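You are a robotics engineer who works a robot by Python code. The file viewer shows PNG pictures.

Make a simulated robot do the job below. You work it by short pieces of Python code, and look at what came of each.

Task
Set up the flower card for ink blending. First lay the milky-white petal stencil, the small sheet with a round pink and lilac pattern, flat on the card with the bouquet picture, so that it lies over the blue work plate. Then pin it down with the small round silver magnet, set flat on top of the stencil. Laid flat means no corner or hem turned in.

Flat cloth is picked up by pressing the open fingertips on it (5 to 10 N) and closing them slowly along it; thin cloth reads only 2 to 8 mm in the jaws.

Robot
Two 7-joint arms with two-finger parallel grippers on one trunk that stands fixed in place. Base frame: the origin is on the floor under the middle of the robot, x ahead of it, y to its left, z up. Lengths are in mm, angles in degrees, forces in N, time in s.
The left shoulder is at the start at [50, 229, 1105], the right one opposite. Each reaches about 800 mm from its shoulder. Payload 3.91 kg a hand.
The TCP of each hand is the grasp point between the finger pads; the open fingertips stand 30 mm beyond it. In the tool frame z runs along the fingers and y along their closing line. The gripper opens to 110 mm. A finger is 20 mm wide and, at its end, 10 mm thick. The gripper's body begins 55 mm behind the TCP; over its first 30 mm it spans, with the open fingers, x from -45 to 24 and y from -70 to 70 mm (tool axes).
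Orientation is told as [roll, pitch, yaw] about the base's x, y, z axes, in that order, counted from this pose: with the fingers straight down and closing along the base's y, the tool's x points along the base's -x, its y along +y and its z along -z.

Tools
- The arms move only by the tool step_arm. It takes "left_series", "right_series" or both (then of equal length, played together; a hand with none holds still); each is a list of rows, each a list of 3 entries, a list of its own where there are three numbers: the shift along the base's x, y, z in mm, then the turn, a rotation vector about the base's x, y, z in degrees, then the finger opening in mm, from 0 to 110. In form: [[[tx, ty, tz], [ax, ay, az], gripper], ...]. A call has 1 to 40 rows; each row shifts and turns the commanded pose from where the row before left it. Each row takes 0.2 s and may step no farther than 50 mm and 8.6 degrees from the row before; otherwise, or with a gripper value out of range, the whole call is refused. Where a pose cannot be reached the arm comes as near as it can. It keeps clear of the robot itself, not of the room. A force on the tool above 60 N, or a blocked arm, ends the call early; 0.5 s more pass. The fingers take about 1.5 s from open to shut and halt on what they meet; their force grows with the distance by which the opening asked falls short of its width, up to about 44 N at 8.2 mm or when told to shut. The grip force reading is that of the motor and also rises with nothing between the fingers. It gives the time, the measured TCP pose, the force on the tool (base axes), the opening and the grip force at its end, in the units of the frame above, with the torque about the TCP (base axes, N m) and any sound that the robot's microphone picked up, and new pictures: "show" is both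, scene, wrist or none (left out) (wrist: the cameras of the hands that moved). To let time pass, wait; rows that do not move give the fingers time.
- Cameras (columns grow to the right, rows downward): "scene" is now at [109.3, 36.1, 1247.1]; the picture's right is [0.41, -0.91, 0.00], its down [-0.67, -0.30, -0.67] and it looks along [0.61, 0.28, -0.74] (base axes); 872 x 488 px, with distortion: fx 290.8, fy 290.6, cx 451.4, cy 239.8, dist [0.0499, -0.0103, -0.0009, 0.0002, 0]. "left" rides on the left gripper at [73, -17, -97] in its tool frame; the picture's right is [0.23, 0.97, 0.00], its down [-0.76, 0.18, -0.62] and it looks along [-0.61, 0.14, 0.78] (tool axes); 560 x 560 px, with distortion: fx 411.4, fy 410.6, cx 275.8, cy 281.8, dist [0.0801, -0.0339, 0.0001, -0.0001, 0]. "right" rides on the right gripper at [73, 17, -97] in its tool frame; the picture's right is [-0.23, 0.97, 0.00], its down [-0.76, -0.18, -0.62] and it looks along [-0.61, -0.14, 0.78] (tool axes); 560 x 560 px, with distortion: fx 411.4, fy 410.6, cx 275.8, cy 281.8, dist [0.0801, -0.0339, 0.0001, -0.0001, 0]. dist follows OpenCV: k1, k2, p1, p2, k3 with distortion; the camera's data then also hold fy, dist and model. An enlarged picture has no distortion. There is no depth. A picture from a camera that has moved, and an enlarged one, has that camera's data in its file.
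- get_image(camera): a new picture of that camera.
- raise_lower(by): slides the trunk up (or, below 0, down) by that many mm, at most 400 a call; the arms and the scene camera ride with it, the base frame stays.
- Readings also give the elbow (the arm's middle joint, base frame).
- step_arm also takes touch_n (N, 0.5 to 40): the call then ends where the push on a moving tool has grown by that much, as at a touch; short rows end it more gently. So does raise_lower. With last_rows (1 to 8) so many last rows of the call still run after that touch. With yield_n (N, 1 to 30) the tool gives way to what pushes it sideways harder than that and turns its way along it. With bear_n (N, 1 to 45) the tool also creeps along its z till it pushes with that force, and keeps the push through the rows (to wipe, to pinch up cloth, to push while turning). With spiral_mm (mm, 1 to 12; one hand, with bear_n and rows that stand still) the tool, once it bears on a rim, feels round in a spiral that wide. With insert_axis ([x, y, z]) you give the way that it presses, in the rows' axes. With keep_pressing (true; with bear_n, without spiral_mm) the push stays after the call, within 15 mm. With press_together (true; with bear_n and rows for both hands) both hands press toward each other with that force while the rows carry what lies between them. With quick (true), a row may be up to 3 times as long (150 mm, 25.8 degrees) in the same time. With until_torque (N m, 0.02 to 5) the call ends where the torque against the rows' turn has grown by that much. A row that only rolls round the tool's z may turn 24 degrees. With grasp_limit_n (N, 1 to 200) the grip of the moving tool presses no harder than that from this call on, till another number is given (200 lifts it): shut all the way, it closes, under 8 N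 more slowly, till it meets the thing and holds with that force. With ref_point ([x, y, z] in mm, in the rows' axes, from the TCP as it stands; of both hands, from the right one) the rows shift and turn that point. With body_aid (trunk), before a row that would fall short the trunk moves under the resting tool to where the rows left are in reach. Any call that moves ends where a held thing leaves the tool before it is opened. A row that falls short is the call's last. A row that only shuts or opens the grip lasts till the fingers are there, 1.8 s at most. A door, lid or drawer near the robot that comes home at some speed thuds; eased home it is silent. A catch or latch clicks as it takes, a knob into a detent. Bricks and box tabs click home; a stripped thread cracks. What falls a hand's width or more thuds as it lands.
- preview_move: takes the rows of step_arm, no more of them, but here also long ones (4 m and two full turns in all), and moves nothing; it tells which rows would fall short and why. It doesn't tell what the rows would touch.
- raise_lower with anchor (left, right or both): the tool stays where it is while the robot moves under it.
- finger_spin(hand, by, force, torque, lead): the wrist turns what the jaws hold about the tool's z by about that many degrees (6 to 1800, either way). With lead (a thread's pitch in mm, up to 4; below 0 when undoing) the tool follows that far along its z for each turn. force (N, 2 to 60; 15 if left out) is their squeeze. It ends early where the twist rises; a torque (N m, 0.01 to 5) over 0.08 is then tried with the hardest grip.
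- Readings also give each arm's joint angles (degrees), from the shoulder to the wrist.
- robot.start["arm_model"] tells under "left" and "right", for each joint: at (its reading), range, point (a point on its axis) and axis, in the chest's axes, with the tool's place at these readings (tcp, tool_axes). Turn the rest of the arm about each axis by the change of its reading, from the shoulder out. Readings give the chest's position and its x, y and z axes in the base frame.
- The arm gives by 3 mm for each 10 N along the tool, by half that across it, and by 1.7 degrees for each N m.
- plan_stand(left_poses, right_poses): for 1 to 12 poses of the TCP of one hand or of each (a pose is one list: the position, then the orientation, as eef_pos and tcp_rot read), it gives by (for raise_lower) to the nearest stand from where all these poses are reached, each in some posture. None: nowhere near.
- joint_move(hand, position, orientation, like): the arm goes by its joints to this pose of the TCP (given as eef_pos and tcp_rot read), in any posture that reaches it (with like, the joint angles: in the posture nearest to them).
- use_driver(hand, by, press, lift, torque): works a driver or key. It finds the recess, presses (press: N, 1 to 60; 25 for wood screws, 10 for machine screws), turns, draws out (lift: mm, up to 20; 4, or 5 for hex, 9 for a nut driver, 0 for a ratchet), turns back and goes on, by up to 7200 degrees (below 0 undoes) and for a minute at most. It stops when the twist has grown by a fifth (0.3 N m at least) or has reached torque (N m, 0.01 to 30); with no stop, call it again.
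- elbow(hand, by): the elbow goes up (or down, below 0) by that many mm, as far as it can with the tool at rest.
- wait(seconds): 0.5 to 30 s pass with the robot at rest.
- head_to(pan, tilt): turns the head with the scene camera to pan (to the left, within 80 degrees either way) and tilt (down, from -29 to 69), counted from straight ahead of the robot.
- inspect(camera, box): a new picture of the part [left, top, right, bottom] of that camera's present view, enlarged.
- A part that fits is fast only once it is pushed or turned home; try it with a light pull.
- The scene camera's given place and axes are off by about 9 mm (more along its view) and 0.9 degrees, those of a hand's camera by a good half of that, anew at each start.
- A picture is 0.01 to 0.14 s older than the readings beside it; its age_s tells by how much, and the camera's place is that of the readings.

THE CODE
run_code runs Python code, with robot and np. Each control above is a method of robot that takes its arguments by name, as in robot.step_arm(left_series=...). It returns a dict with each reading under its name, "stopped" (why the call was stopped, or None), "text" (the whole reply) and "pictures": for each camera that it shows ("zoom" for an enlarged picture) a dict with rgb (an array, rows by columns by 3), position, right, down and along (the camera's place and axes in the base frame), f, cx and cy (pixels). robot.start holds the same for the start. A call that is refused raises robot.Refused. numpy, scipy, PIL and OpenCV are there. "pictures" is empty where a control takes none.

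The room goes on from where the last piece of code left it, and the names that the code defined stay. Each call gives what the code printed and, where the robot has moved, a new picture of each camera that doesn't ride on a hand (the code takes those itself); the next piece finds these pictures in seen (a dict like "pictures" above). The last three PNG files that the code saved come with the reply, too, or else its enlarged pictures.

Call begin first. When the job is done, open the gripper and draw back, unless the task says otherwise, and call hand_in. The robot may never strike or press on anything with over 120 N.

Request:
begin()

```text
The code runs in /workdir/runs/start0.
t: 0.0
left_eef_pos: [353.3, 443.6, 1124.6]
left_tcp_rot: [0.0, -0.1, 0.0]
left_force: [-0.2, 0.3, -0.1]
left_ft_torque: [0.0, -0.04, 0.0]
left_width: 110.0
left_finger_force: 0.0
left_joint angles: [2.2, 117.5, 13.9, 99.2, 120.2, -99.9, 14.9]
left_elbow: [61.8, 501.8, 1251.5]
right_eef_pos: [413.7, 51.6, 1129.2]
right_tcp_rot: [0.1, 0.0, 0.0]
right_force: [0.4, -0.5, -0.1]
right_ft_torque: [0.0, -0.01, -0.02]
right_width: 110.0
right_finger_force: 0.0
right_joint angles: [112.6, 3.0, -79.1, 75.9, -70.2, 106.3, -102.0]
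right_elbow: [336.1, -222.3, 1230.5]
trunk travel left (down, up): [-325.0, 178.0]
chest position: [0.7, 0.1, 1105.1]
chest axes: [[1.0, 0.0004, 0.0], [-0.0004, 1.0, 0.0], [0.0, 0.0, 1.0]]
head pan, tilt: [24.3, 47.7]
at 0 s; pictures: scene
```

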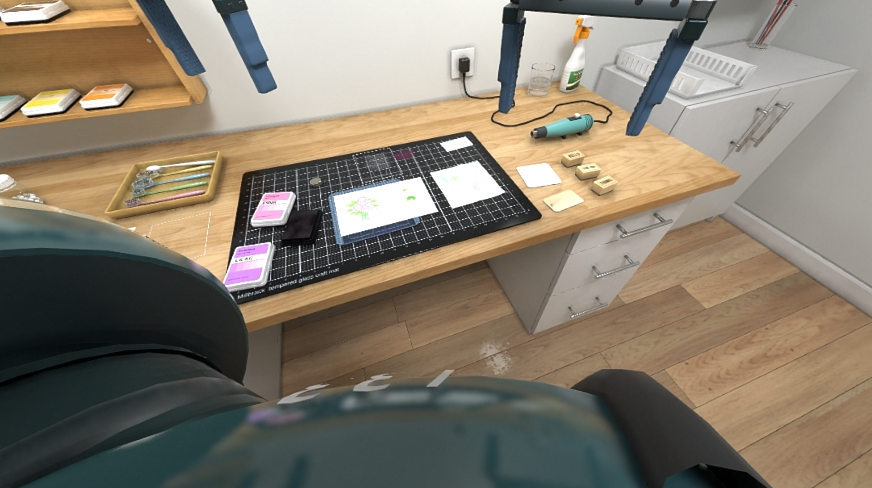

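```python
from PIL import Image
import cv2
print(robot.start.keys())
p=robot.start['pictures']['scene']; print({k:v for k,v in p.items() if k!='rgb'})
r=robot.inspect(camera='scene',box=[290,120,520,250])
Image.fromarray(r['pictures']['zoom']['rgb']).save('z.png')
for c in ['left','right']:
    r=robot.get_image(camera=c); print(r['text'])
    Image.fromarray(r['pictures'][c]['rgb']).save(c+'.png')
    print({k:v for k,v in r['pictures'][c].items() if k!='rgb'})
```

```text
dict_keys(['stopped', 'text', 't', 'left_eef_pos', 'left_tcp_rot', 'left_force', 'left_ft_torque', 'left_width', 'left_finger_force', 'left_joint angles', 'left_elbow', 'right_eef_pos', 'right_tcp_rot', 'right_force', 'right_ft_torque', 'right_width', 'right_finger_force', 'right_joint angles', 'right_elbow', 'trunk travel left (down, up)', 'chest position', 'chest axes', 'head pan, tilt', 'pictures', 'arm_model'])
{'position': array([ 109.3,   36.1, 1247.1]), 'right': array([ 0.4119, -0.9112,  0.    ]), 'down': array([-0.6736, -0.3045, -0.6734]), 'along': array([ 0.6137,  0.2774, -0.7393]), 'f': 290.8, 'cx': 451.4, 'cy': 239.8, 'fy': 290.6, 'dist': array([ 0.0499, -0.0103, -0.0009,  0.0002,  0.    ]), 'model': 'radial', 'age_s': 0.043}
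taken
{'position': array([ 280.1,  425.8, 1222.9]), 'right': array([-2.280e-01,  9.736e-01, -6.000e-04]), 'down': array([0.7608, 0.1785, 0.6239]), 'along': array([ 0.6076,  0.1418, -0.7815]), 'f': 411.4, 'cx': 275.8, 'cy': 281.8, 'fy': 410.6, 'dist': array([ 0.0801, -0.0339,  0.0001, -0.0001,  0.    ]), 'model': 'radial', 'age_s': 0.022}
taken
{'position': array([ 340.2,   66.6, 1226.1]), 'right': array([0.2263, 0.9741, 0.0015]), 'down': array([ 0.7618, -0.1779,  0.623 ]), 'along': array([ 0.6071, -0.1398, -0.7823]), 'f': 411.4, 'cx': 275.8, 'cy': 281.8, 'fy': 410.6, 'dist': array([ 0.0801, -0.0339,  0.0001, -0.0001,  0.    ]), 'model': 'radial', 'age_s': 0.036}
at 0 s; pictures: z.png, left.png, right.png
```

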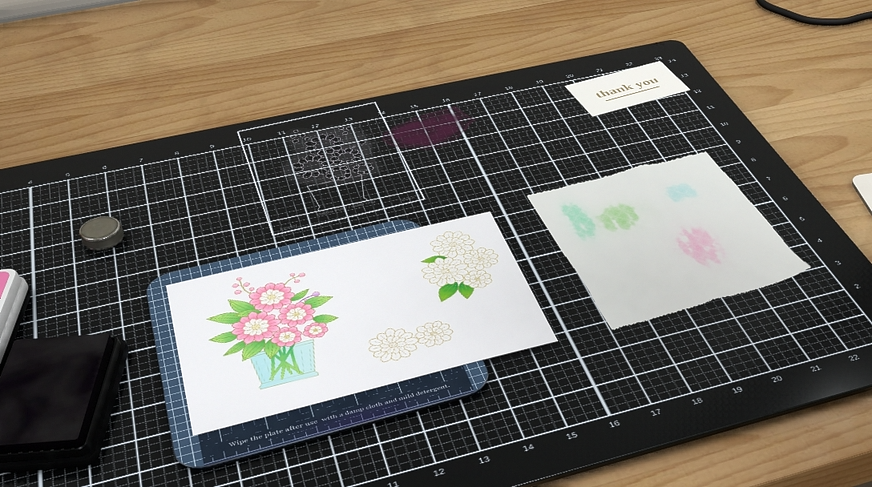

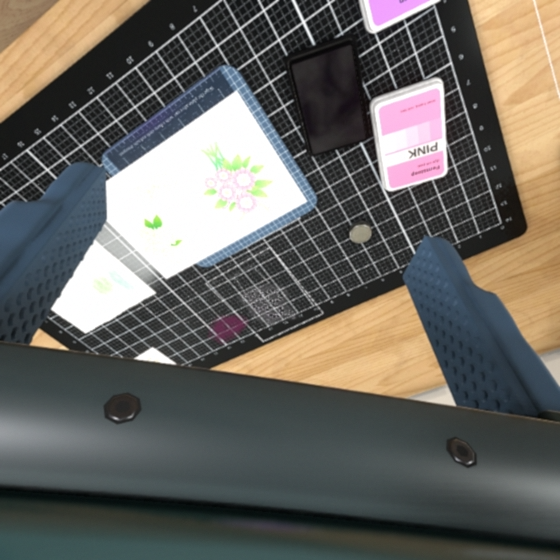

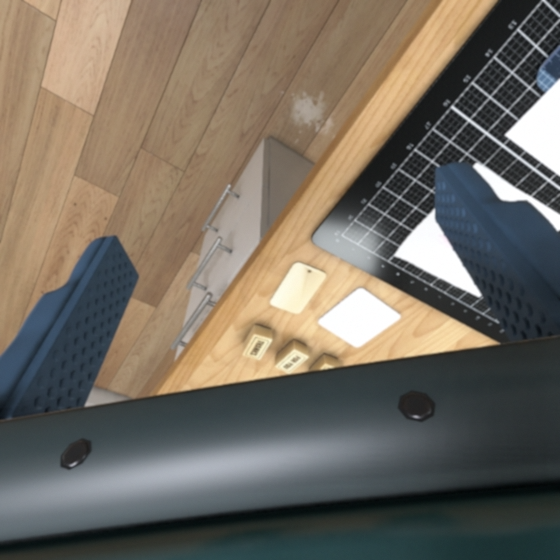

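```python
r=robot.inspect(camera='scene',box=[480,110,660,230])
Image.fromarray(r['pictures']['zoom']['rgb']).save('z1.png')
r=robot.inspect(camera='scene',box=[0,130,280,310])
Image.fromarray(r['pictures']['zoom']['rgb']).save('z2.png')
r=robot.inspect(camera='left',box=[170,210,380,380])
Image.fromarray(r['pictures']['zoom']['rgb']).save('z3.png')
print(robot.start['arm_model'])
```

```text
{'left': {'at': [2.18, 117.52, 13.91, 99.2, 120.21, -99.93, 14.87], 'range': [[-66.0, 170.0], [-23.0, 147.0], [-147.0, 147.0], [2.0, 144.0], [-164.0, 164.0], [-115.0, 115.0], [-172.0, 172.0]], 'point': [[50.0, 164.6, 0.0], [50.0, 229.0, 0.0], [48.4, 311.5, 42.9], [63.8, 501.7, 148.1], [157.9, 494.7, 174.6], [352.2, 443.4, 209.9], [352.2, 443.4, 154.9]], 'axis': [[0.0, -1.0, 0.0], [0.9993, 0.0, 0.038], [0.0176, -0.8869, -0.4617], [0.2729, 0.4485, -0.8511], [-0.9523, 0.2514, -0.1728], [-0.2552, -0.9669, 0.0], [-0.0005, 0.0001, 1.0]], 'slides': [False, False, False, False, False, False, False], 'tcp': [352.3, 443.4, 19.9], 'tool_axes': [[-1.0, -0.0014, -0.0005], [-0.0014, 1.0, -0.0001], [0.0005, -0.0001, -1.0]]}, 'right': {'at': [112.58, 2.98, -79.09, 75.94, -70.22, 106.3, -101.99], 'range': [[-66.0, 170.0], [-23.0, 147.0], [-147.0, 147.0], [2.0, 144.0], [-164.0, 164.0], [-115.0, 115.0], [-172.0, 172.0]], 'point': [[50.0, -164.6, 0.0], [50.0, -229.0, 0.0], [135.8, -233.8, 35.7], [335.3, -225.5, 122.8], [372.5, -141.1, 156.3], [413.1, 50.3, 213.8], [413.1, 50.4, 158.8]], 'axis': [[0.0, -1.0, 0.0], [0.384, 0.0, -0.9234], [0.9221, -0.0519, 0.3834], [-0.3861, -0.189, 0.9029], [0.1991, 0.9386, 0.2817], [-0.9782, 0.2075, -0.0001], [0.0004, 0.0011, -1.0]], 'slides': [False, False, False, False, False, False, False], 'tcp': [413.2, 50.5, 23.8], 'tool_axes': [[-1.0, -0.0002, -0.0004], [-0.0002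, 1.0, 0.0011], [0.0004, 0.0011, -1.0]]}}
at 0 s; pictures: z1.png, z2.png, z3.png
```

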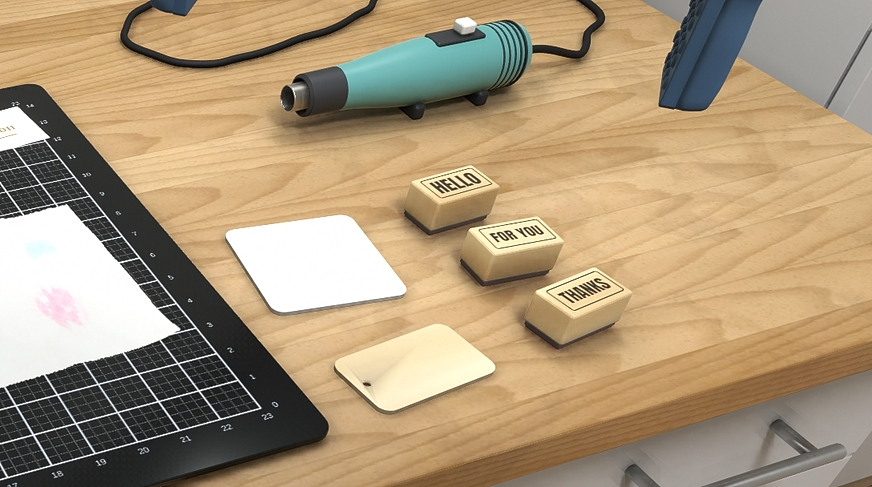

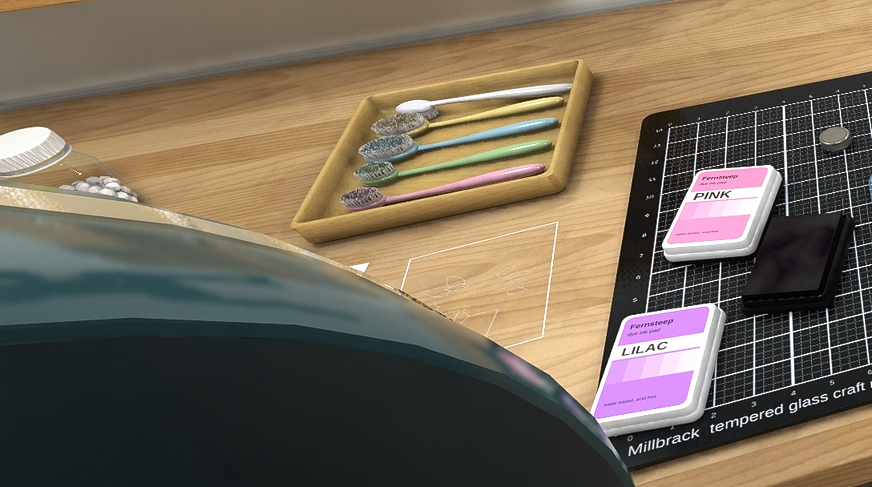

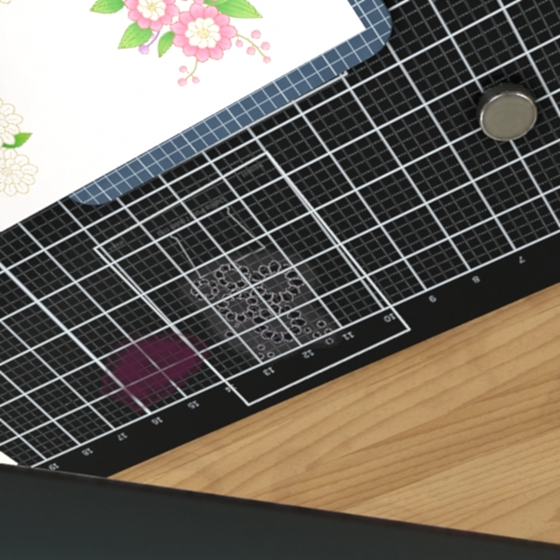

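```python
def ray(p,uv):
    uv=np.array(uv,float)
    if 'dist' in p and p.get('dist') is not None:
        K=np.array([[p['f'],0,p['cx']],[0,p.get('fy',p['f']),p['cy']],[0,0,1]])
        xy=cv2.undistortPoints(uv.reshape(1,1,2),K,np.array(p['dist'],float)).ravel()
    else:
        xy=np.array([(uv[0]-p['cx'])/p['f'],(uv[1]-p['cy'])/p.get('fy',p['f'])])
    d=p['along']+xy[0]*p['right']+xy[1]*p['down']
    return np.array(p['position'],float),d/np.linalg.norm(d)
def onz(p,uv,z):
    o,d=ray(p,uv); return o+d*(z-o[2])/d[2]
def tri(*obs):
    A=np.zeros((3,3));b=np.zeros(3)
    for p,uv in obs:
        o,d=ray(p,uv); M=np.eye(3)-np.outer(d,d); A+=M;b+=M@o
    X=np.linalg.solve(A,b)
    return X,[round(float(np.linalg.norm(np.cross(X-ray(p,uv)[0],ray(p,uv)[1]))),1) for p,uv in obs]
def proj(p,X):
    v=np.array(X,float)-p['position']; c=np.array([v@p['right'],v@p['down'],v@p['along']])
    K=np.array([[p['f'],0,p['cx']],[0,p.get('fy',p['f']),p['cy']],[0,0,1]])
    d=np.array(p['dist'],float) if p.get('dist') is not None else np.zeros(5)
    return cv2.projectPoints(c.reshape(1,1,3),np.zeros(3),np.zeros(3),K,d)[0].ravel()
np.set_printoptions(precision=1,suppress=True)
S0=robot.start['pictures']['scene']
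L0=robot.get_image(camera='left')['pictures']['left']
R0=robot.get_image(camera='right')['pictures']['right']
print(tri((S0,(316,181)),(L0,(360,234))))
print(tri((S0,(438,210)),(R0,(507,134))))
print(tri((S0,(540,175)),(R0,(360,317))))
z=760
for n,uv in dict(deskFL=(250,322),deskFR=(738,174),backL=(0,160),backR=(600,92),matFL=(232,303),matFR=(541,216),matBL=(244,173),card=(385,205),tray=(168,185),jar=(10,185),clear=(185,235)).items(): print(n,onz(S0,uv,z))
```

```text
(array([508. , 578.5, 813.9]), [1.3, 1.3])
(array([526.6, 253.1, 824.8]), [3.4, 3.4])
(array([722.2,  86.9, 839. ]), [3.0, 3.0])
deskFL [187.3 462.3 760. ]
deskFR [1054.4 -391.7  760. ]
backL [ 267.2 1490.8  760. ]
backR [1497.4    4.4  760. ]
matFL [201.6 523.7 760. ]
matFR [674.9  52.4 760. ]
matBL [504.7 847.7 760. ]
card [553.  421.3 760. ]
tray [384.3 974.2 760. ]
jar [ 220.7 1321.3  760. ]
clear [282.  764.8 760. ]
at 0 s; pictures: none, as the robot has not moved
```

```python
z=812
for n,uv in dict(deskFL=(250,322),deskFR=(738,174),backL=(0,160),backR=(600,92),matFL=(232,303),matFR=(541,216),matBL=(244,173),card=(385,205),tray=(168,185),jar=(10,185),clear=(185,235)).items(): print(n,onz(S0,uv,z))
r=robot.head_to(pan=70,tilt=40)
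print(r['text'])
```

```text
deskFL [179.  416.8 812. ]
deskFR [ 953.5 -346.   812. ]
backL [ 250.4 1335.5  812. ]
backR [1349.2    7.8  812. ]
matFL [191.7 471.6 812. ]
matFR [614.5  50.7 812. ]
matBL [462.5 761.  812. ]
card [505.7 380.2 812. ]
tray [354.9 874.  812. ]
jar [ 208.8 1184.1  812. ]
clear [263.6 687.  812. ]
t: 1.5
left_eef_pos: [353.5, 443.4, 1124.6]
left_tcp_rot: [0.0, -0.1, 0.0]
left_force: [0.2, -0.4, 0.1]
left_ft_torque: [-0.02, -0.03, 0.01]
left_width: 110.0
left_finger_force: 0.1
left_joint angles: [2.2, 117.5, 13.9, 99.2, 120.2, -99.9, 14.9]
left_elbow: [61.8, 501.8, 1251.5]
right_eef_pos: [413.8, 51.6, 1129.2]
right_tcp_rot: [0.1, 0.0, 0.0]
right_force: [0.0, 0.1, 0.2]
right_ft_torque: [0.01, 0.0, 0.01]
right_width: 110.0
right_finger_force: 0.1
right_joint angles: [112.6, 2.9, -79.1, 75.9, -70.2, 106.3, -102.0]
right_elbow: [336.1, -222.3, 1230.5]
trunk travel left (down, up): [-325.0, 178.0]
chest position: [0.7, 0.1, 1105.1]
chest axes: [[1.0, 0.0, 0.0], [0.0, 1.0, 0.0], [0.0, 0.0, 1.0]]
head pan, tilt: [70.1, 40.1]
at 2 s; pictures: scene
```

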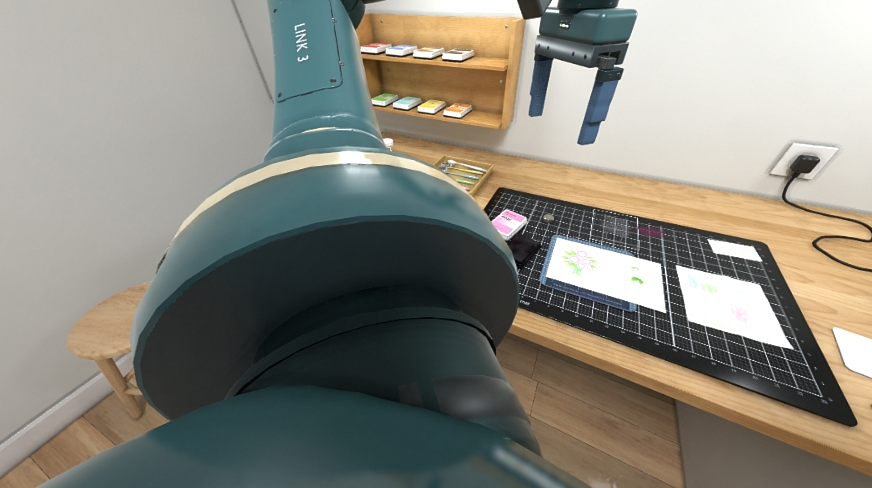

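```python
from scipy.spatial.transform import Rotation as Rot
R0m=np.diag([-1.,1,-1])
def Rof(rpy): return Rot.from_euler('xyz',rpy,degrees=True)
state={}
def upd(r):
    for k,v in r.items():
        if k not in('pictures','text'): state[k]=v
    return r
upd(robot.start)
def rows_to(hand,pos=None,rpy=None,grip=None,step=40,astep=7,frm=None):
    p0=np.array(state[hand+'_eef_pos'],float) if frm is None else np.array(frm[0],float)
    r0=Rof(state[hand+'_tcp_rot'] if frm is None else frm[1])
    d=np.zeros(3) if pos is None else np.array(pos,float)-p0
    rv=np.zeros(3) if rpy is None else (Rof(rpy)*r0.inv()).as_rotvec(degrees=True)
    n=int(max(1,np.ceil(np.linalg.norm(d)/step),np.ceil(np.linalg.norm(rv)/astep)))
    g=G[hand] if grip is None else grip
    return [[(d/n).tolist(),(rv/n).tolist(),float(g)] for _ in range(n)]
G={'left':110,'right':110}
def brief(r,hand):
    print('t',r['t'],'stop',r['stopped'],'pos',r[hand+'_eef_pos'],'rot',r[hand+'_tcp_rot'],'F',r[hand+'_force'],'T',r[hand+'_ft_torque'],'w',r[hand+'_width'],'gf',r[hand+'_finger_force'],'elbow',r[hand+'_elbow'])
def go(hand,pos=None,rpy=None,grip=None,step=40,astep=7,**kw):
    rows=rows_to(hand,pos,rpy,grip,step,astep)
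    if grip is not None: G[hand]=grip
    r=upd(robot.step_arm(**{hand+'_series':rows},**kw)); brief(r,hand); return r
def snap(cam,name=None,rot=False):
    p=robot.get_image(camera=cam)['pictures'][cam]
    if name: Image.fromarray(p['rgb']).save(name)
    return p
def zoom(cam,box,name=None):
    p=robot.inspect(camera=cam,box=[int(b) for b in box])['pictures']['zoom']
    if name: Image.fromarray(p['rgb']).save(name)
    return p
rows=rows_to('left',[190,690,1130],[0,0,30])
print(robot.preview_move(left_series=rows)['text'])
r=go('left',[190,690,1130],[0,0,30])
L1=snap('left','l1.png')
r=robot.head_to(pan=35,tilt=45)
```

```text
every row is in reach
t 3.6 stop None pos [187.5, 689.3, 1128.9] rot [-0.3, 0.1, 30.1] F [0.2, 0.6, 0.6] T [-0.01, 0.0, -0.03] w 110.0 gf 0.1 elbow [-29.4, 499.6, 1237.9]
at 5 s; pictures: scene, l1.png
```

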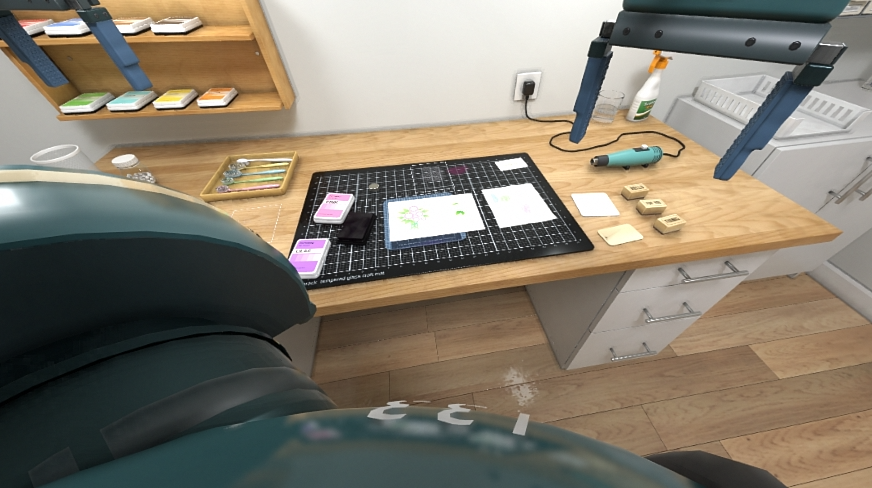

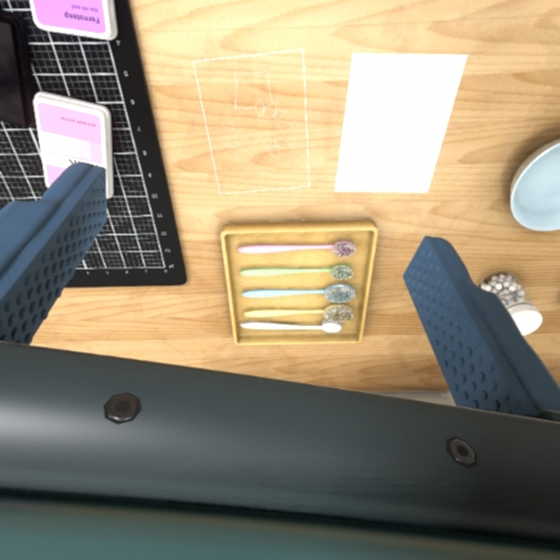

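```python
p=zoom('left',[310,30,490,210],'z1.png')
p=zoom('left',[160,30,340,210],'z2.png')
p=zoom('scene',[470,150,640,260],'z3.png')
for n,uv in dict(white=(400,120),clear=(255,120),bowl=(545,185)).items(): print(n,onz(L1,uv,812))
```

```text
white [146.8 811.  812. ]
clear [242.1 708.6 812. ]
bowl [ 85. 977. 812.]
at 5 s; pictures: z1.png, z2.png, z3.png
```

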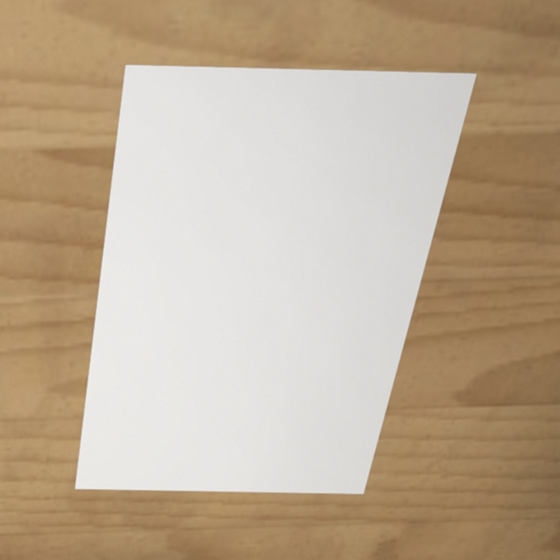

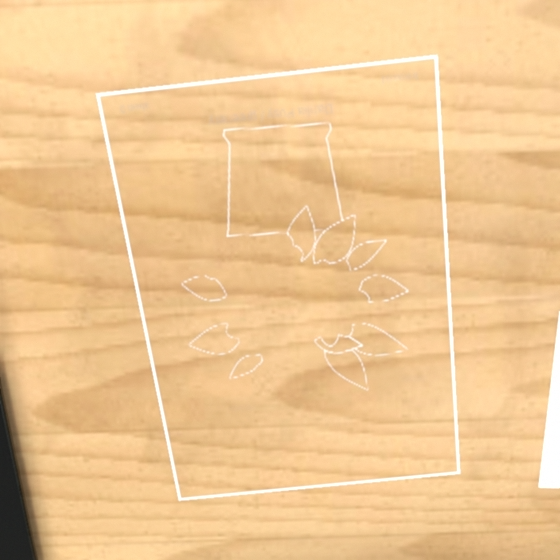

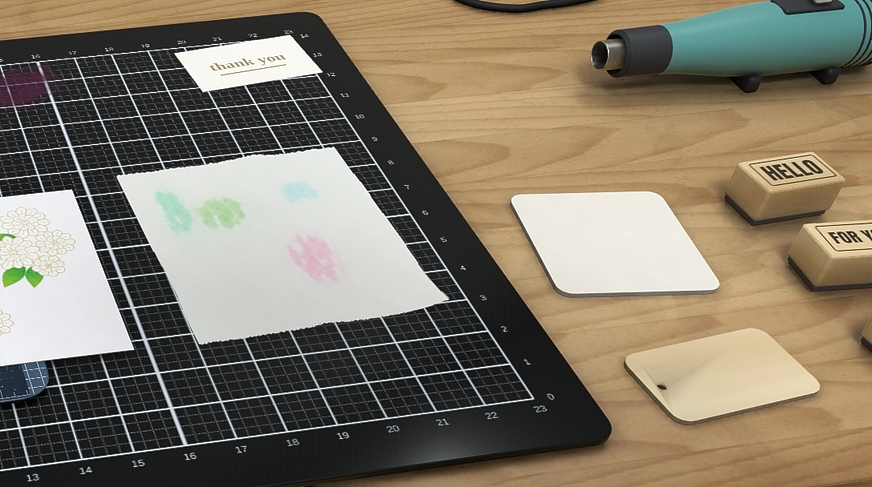

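```python
rows=rows_to('left',[20,680,1180],[0,0,45])
print(robot.preview_move(left_series=rows)['text'])
r=go('left',[20,680,1180],[0,0,45])
L2=snap('left','l2.png')
p=zoom('scene',[390,150,490,206],'z3.png')
```

```text
every row is in reach
t 6.4 stop None pos [21.3, 680.0, 1178.5] rot [0.4, -0.3, 44.6] F [0.7, -1.0, 0.6] T [-0.02, 0.03, 0.03] w 110.0 gf 0.1 elbow [-118.5, 436.0, 1266.8]
at 6 s; pictures: scene, l2.png, z3.png
```

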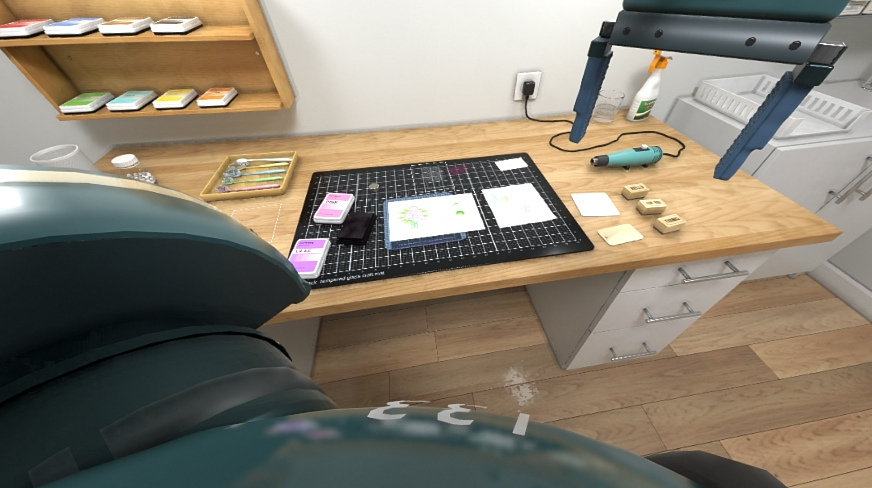

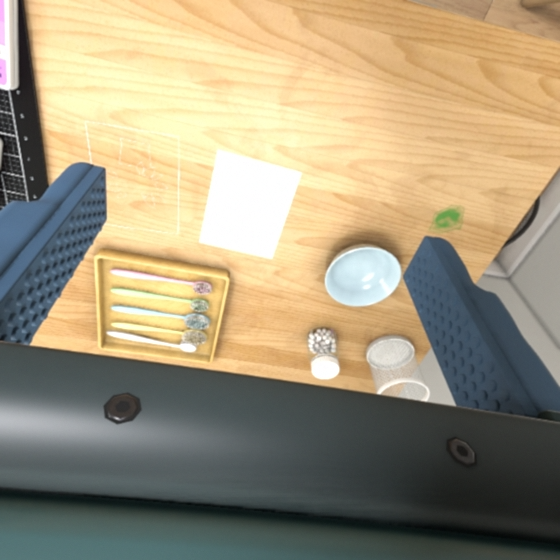

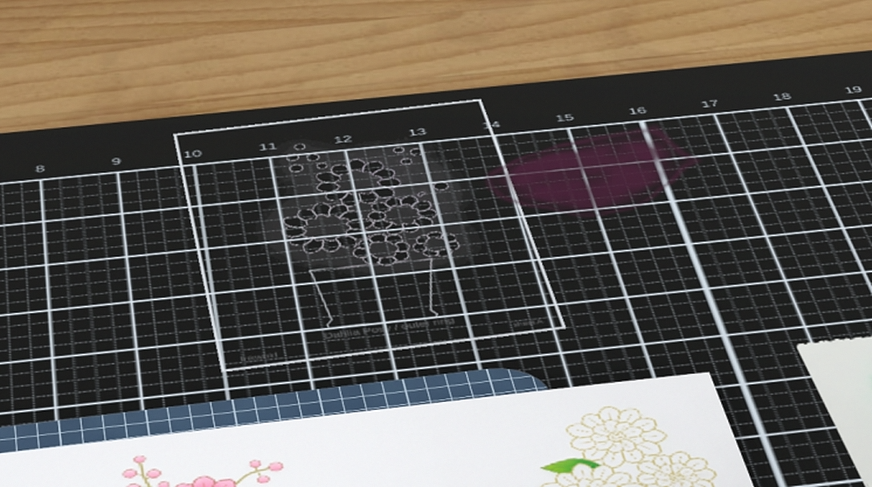

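```python
print(onz(L0,(265,300),814), onz(L0,(360,234),818))
rows=rows_to('left',[330,520,1100],[0,0,45])
r=go('left',[330,520,1100],[0,0,45])
rows=rows_to('left',[545,455,980],[0,0,40])
print(robot.preview_move(left_series=rows)['text'])
r=go('left',[545,455,980],[0,0,40])
L3=snap('left','l3.png')
```

```text
[631.2 493.1 814. ] [504.3 577.3 818. ]
t 8.6 stop None pos [330.9, 522.1, 1104.0] rot [0.3, 0.3, 45.2] F [-0.2, -0.3, -0.4] T [-0.03, -0.01, -0.02] w 110.0 gf 0.0 elbow [37.0, 479.3, 1290.8]
every row is in reach
t 10.5 stop None pos [545.2, 452.9, 979.6] rot [-0.3, 0.0, 40.2] F [-0.3, -0.4, -0.4] T [0.02, -0.03, 0.0] w 110.0 gf 0.1 elbow [253.4, 423.3, 1230.6]
at 10 s; pictures: scene, l3.png
```

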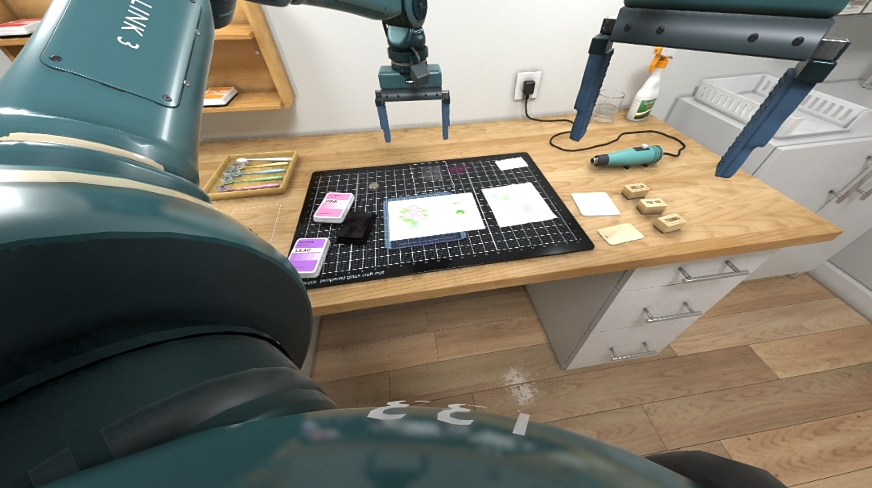

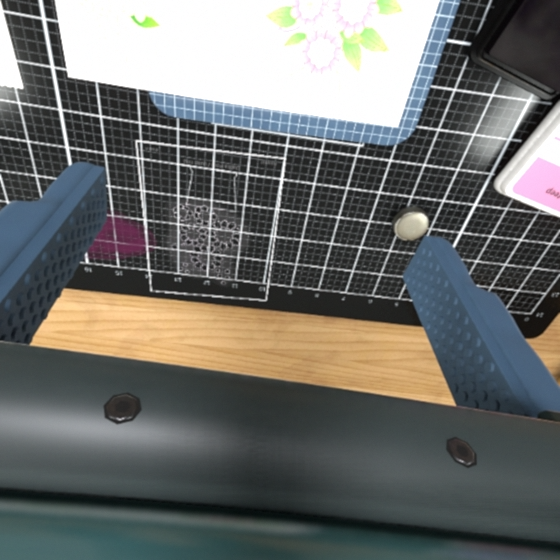

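```python
Z3=zoom('left',[110,120,310,320],'z1.png')
Z3m=zoom('left',[365,180,455,270],'z2.png')
Z3s=zoom('scene',[350,150,500,260],'z3.png')
```

```text
at 10 s; pictures: z1.png, z2.png, z3.png
```

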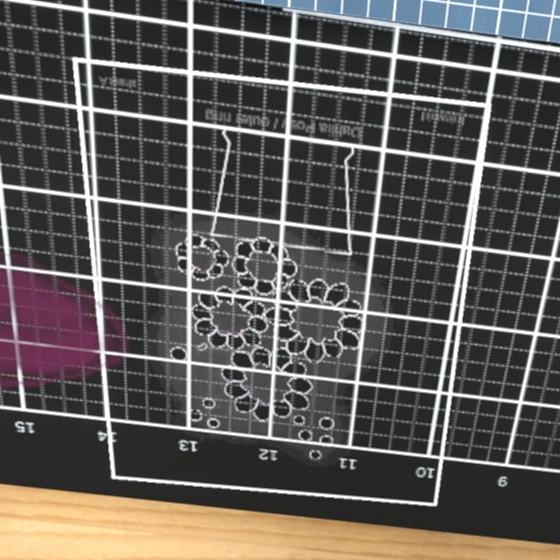

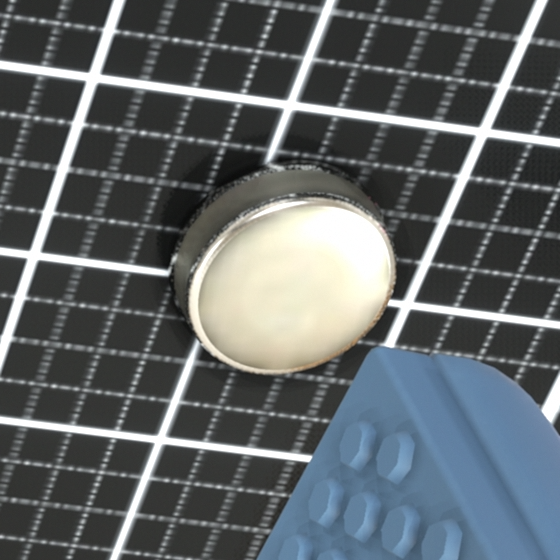

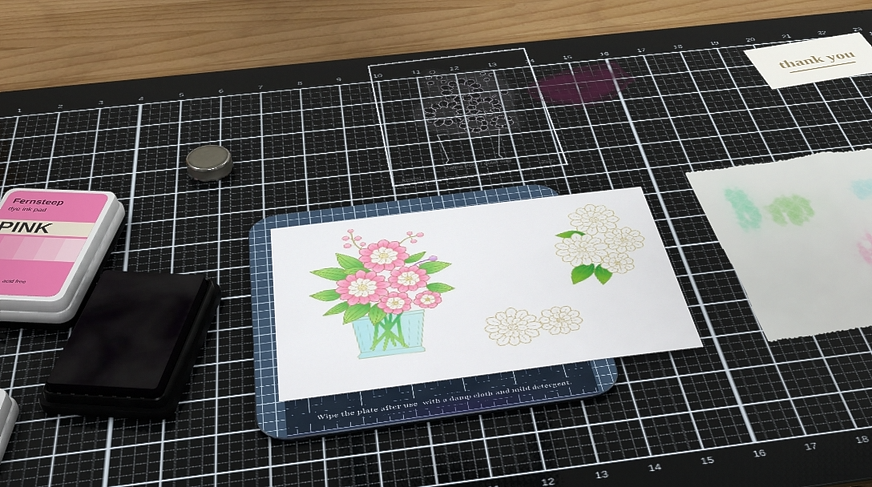

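```python
def projN(p,X):
    v=X-p['position']; c=np.stack([v@p['right'],v@p['down'],v@p['along']],-1)
    x=c[...,0]/c[...,2]; y=c[...,1]/c[...,2]
    if p.get('dist') is not None:
        k1,k2,p1,p2,k3=p['dist']; r2=x*x+y*y; s=1+k1*r2+k2*r2*r2+k3*r2**3
        x,y=x*s+2*p1*x*y+p2*(r2+2*x*x), y*s+p1*(r2+2*y*y)+2*p2*x*y
    return p['f']*x+p['cx'], p.get('fy',p['f'])*y+p['cy']
TH=np.radians(45.)
U=np.array([np.sin(TH),-np.cos(TH),0]); N=np.array([np.cos(TH),np.sin(TH),0])
def un(X): X=np.array(X,float); return np.array([X@U,X@N,X[2]])
def xy(u,n,z=0): return U*u+N*n+np.array([0,0,z])
def ortho(p,z,ur=(-130,250),nr=(500,900),s=2.2,grid=True):
    us=np.arange(ur[0],ur[1],1/s); ns=np.arange(nr[1],nr[0],-1/s)
    uu,nn=np.meshgrid(us,ns); X=uu[...,None]*U+nn[...,None]*N; X[...,2]=z
    a,b=projN(p,X)
    im=cv2.remap(np.ascontiguousarray(p['rgb']),a.astype('f4'),b.astype('f4'),cv2.INTER_CUBIC)
    if grid:
        st=50 if s<4 else 20
        for u in range(int(np.ceil(ur[0]/st))*st,int(ur[1]),st):
            x=int((u-ur[0])*s); cv2.line(im,(x,0),(x,10),(255,0,0),1); cv2.putText(im,str(u),(x+2,22),0,0.4,(255,60,0),1)
            for n in range(int(np.ceil(nr[0]/st))*st,int(nr[1]),st):
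                y=int((nr[1]-n)*s); cv2.drawMarker(im,(x,y),(255,0,0),cv2.MARKER_CROSS,7,1)
        for n in range(int(np.ceil(nr[0]/st))*st,int(nr[1]),st):
            y=int((nr[1]-n)*s); cv2.putText(im,str(n),(2,y-2),0,0.4,(255,60,0),1)
    return im
def save(im,n): Image.fromarray(im).save(n)
r=go('left',[470,375,1040],[0,0,35])
L4=snap('left','l4.png')
Z4=zoom('left',[90,20,430,360],'z1.png')
save(ortho(Z4,814),'o4.png')
```

```text
t 11.7 stop None pos [469.0, 376.0, 1039.3] rot [-0.1, -0.1, 34.9] F [-0.6, -0.5, 0.1] T [-0.04, 0.0, 0.0] w 110.0 gf 0.0 elbow [177.4, 451.8, 1277.3]
at 12 s; pictures: scene, l4.png, z1.png, o4.png
```

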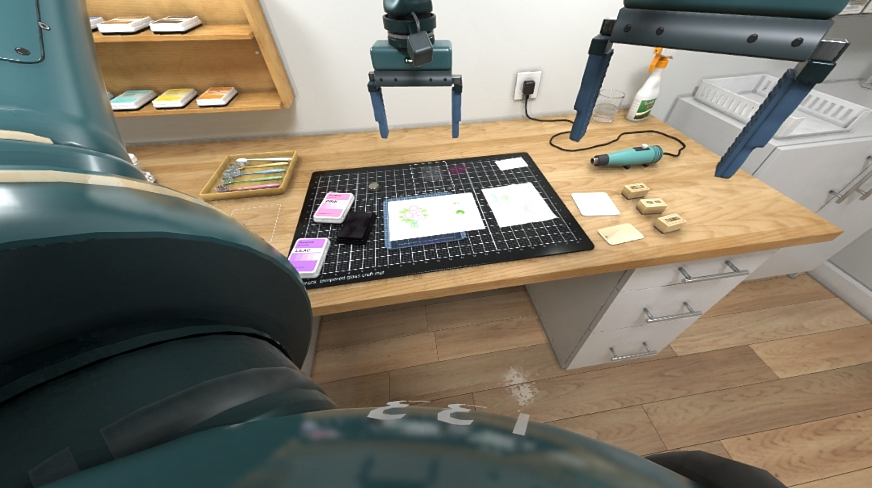

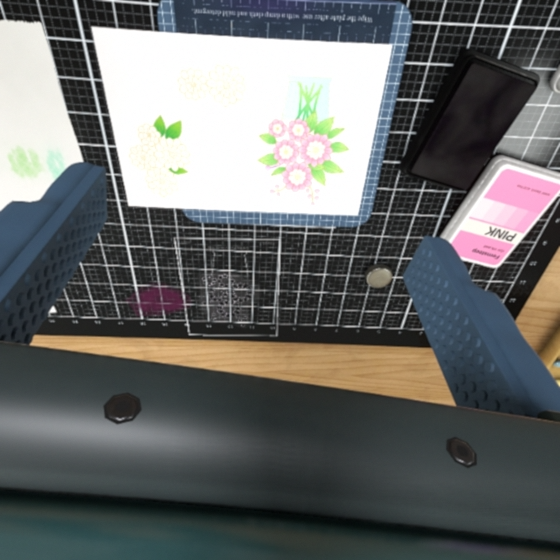

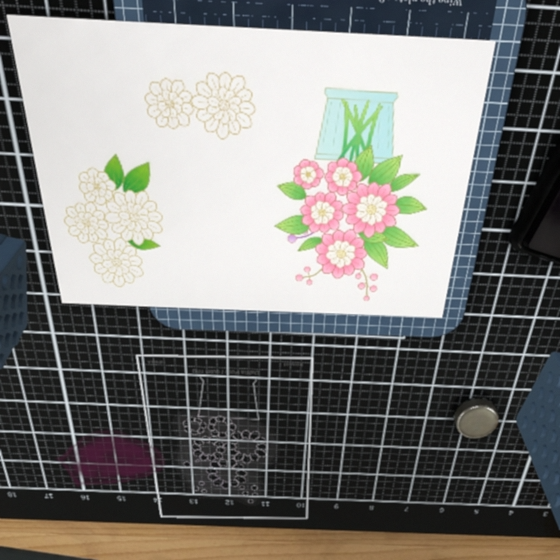

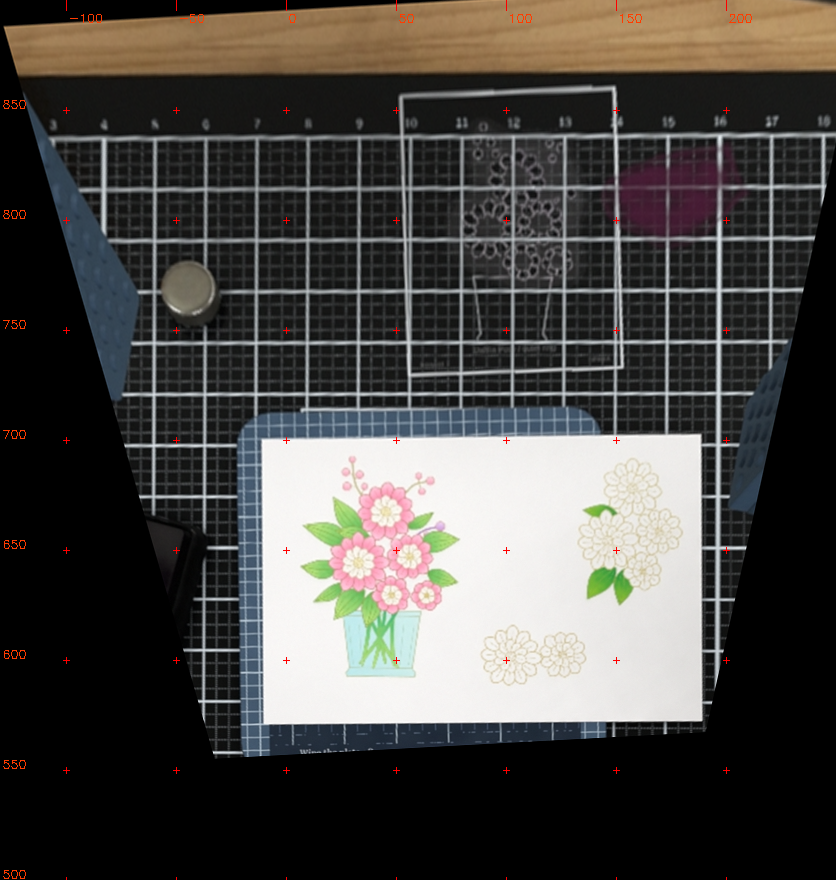

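```python
# stencil corners: Z3, Z4, Z3s
for n,a,b,c in [('FR',(75,60),(137,355),(567,164)),('FL',(489,104),(312,358),(394,186)),('BL',(437,504),(307,517),(369,65)),('BR',(113,477),(161,516),(525,49))]:
    X,e=tri((Z3,a),(Z4,b)); X2,e2=tri((Z3,a),(Z4,b),(Z3s,c)); print(n,un(X),e,un(X2),e2)
print('card',[ (un(X),e) for X,e in [tri((L3,(68,77)),(L4,(128,205))),tri((L3,(399,127)),(L4,(359,214)))]])
p=zoom('left',[250,195,380,325],'z1.png')
save(ortho(L3,814),'o3.png'); save(ortho(L0,814),'o0.png')
```

```text
FR [158.2 750.2 787.7] [0.8, 0.8] [155.5 742.8 802.9] [2.7, 1.9, 2.8]
FL [ 53.8 744.  792.4] [1.0, 1.0] [ 54.5 738.4 803.9] [1.4, 1.9, 0.6]
BL [ 49.1 881.6 789.4] [1.1, 1.1] [ 50.6 858.8 813.9] [1.5, 2.3, 0.9]
BR [155.8 892.6 782.6] [0.8, 0.8] [150.2 867.1 809.8] [2.8, 1.8, 2.9]
card [(array([196.9, 715.9, 788.7]), [0.9, 0.9]), (array([-19.2, 712.9, 790.3]), [0.9, 0.9])]
at 12 s; pictures: z1.png, o3.png, o0.png
```

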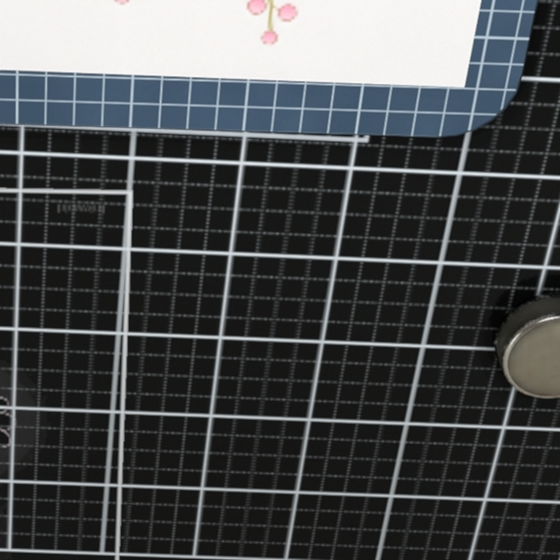

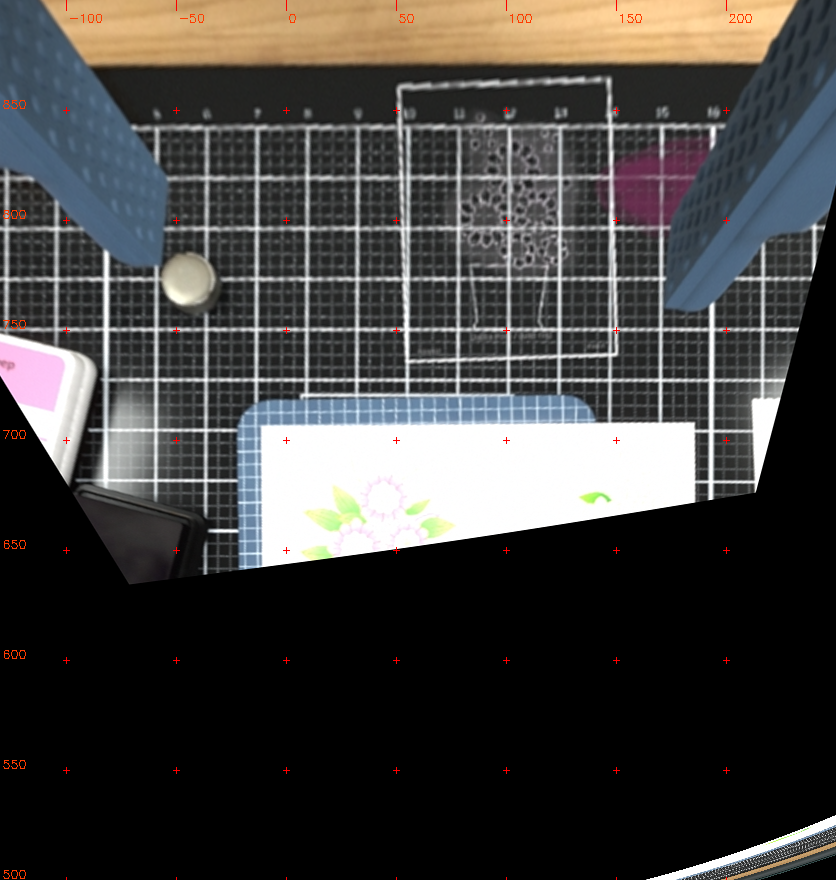

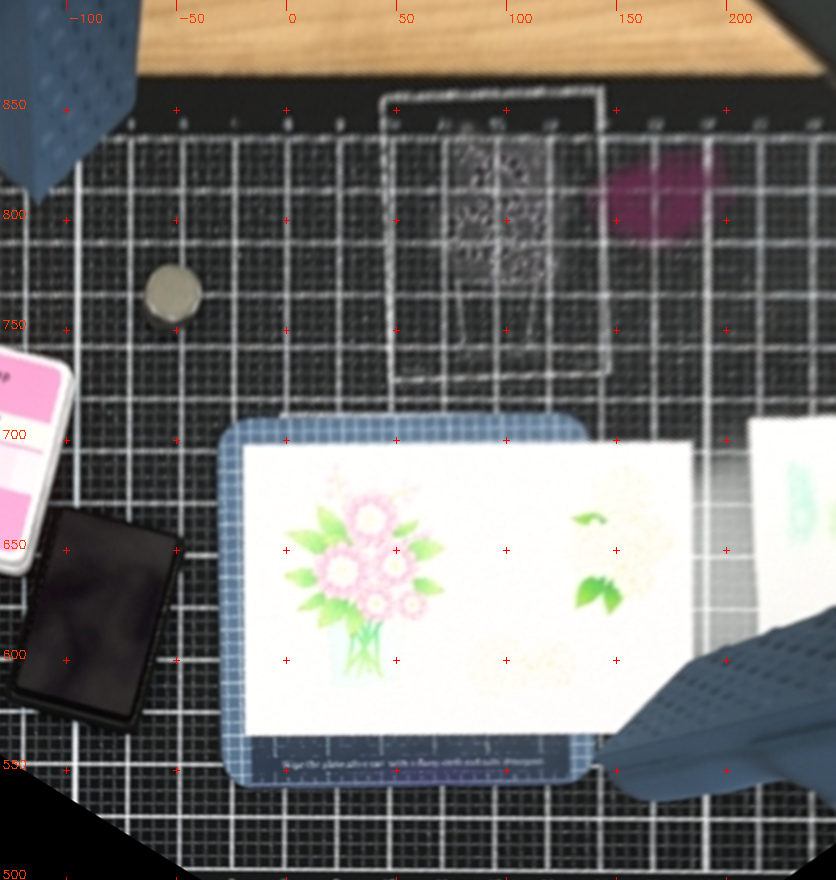

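```python
p=zoom('scene',[560,180,650,250],'z1.png')
p=zoom('scene',[0,0,320,180],'z2.png')
p=zoom('scene',[500,60,872,270],'z3.png')
```

```text
at 12 s; pictures: z1.png, z2.png, z3.png
```

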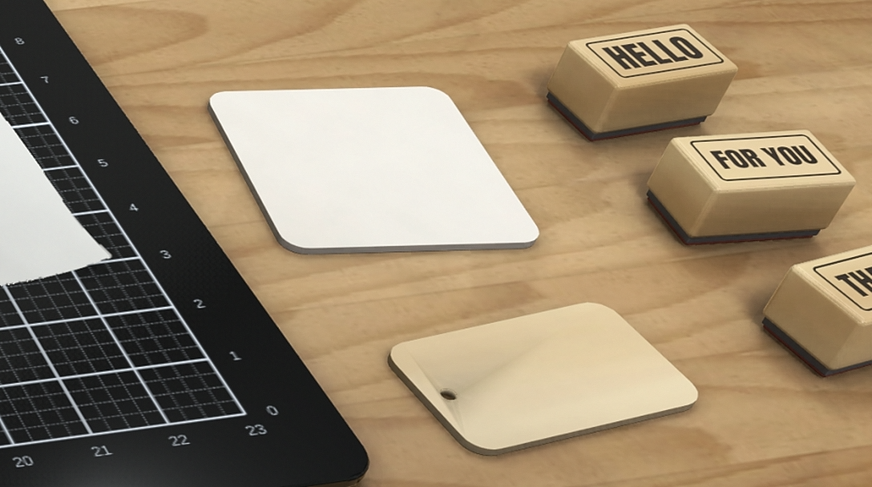

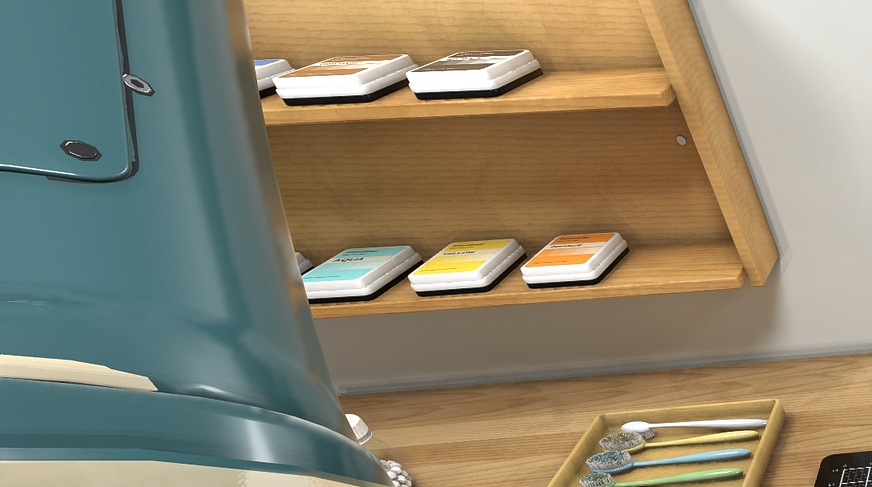

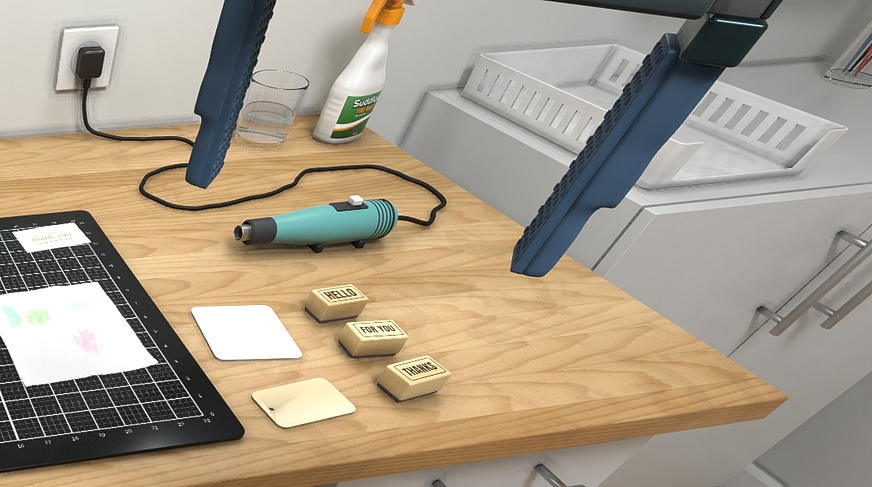

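```python
kw=dict(ur=(-130,260),nr=(530,920))
save(ortho(L4,786,**kw),'o4.png');save(ortho(L3,786,**kw),'o3.png');save(ortho(L0,786,**kw),'o0.png')
```

```text
at 12 s; pictures: o4.png, o3.png, o0.png
```

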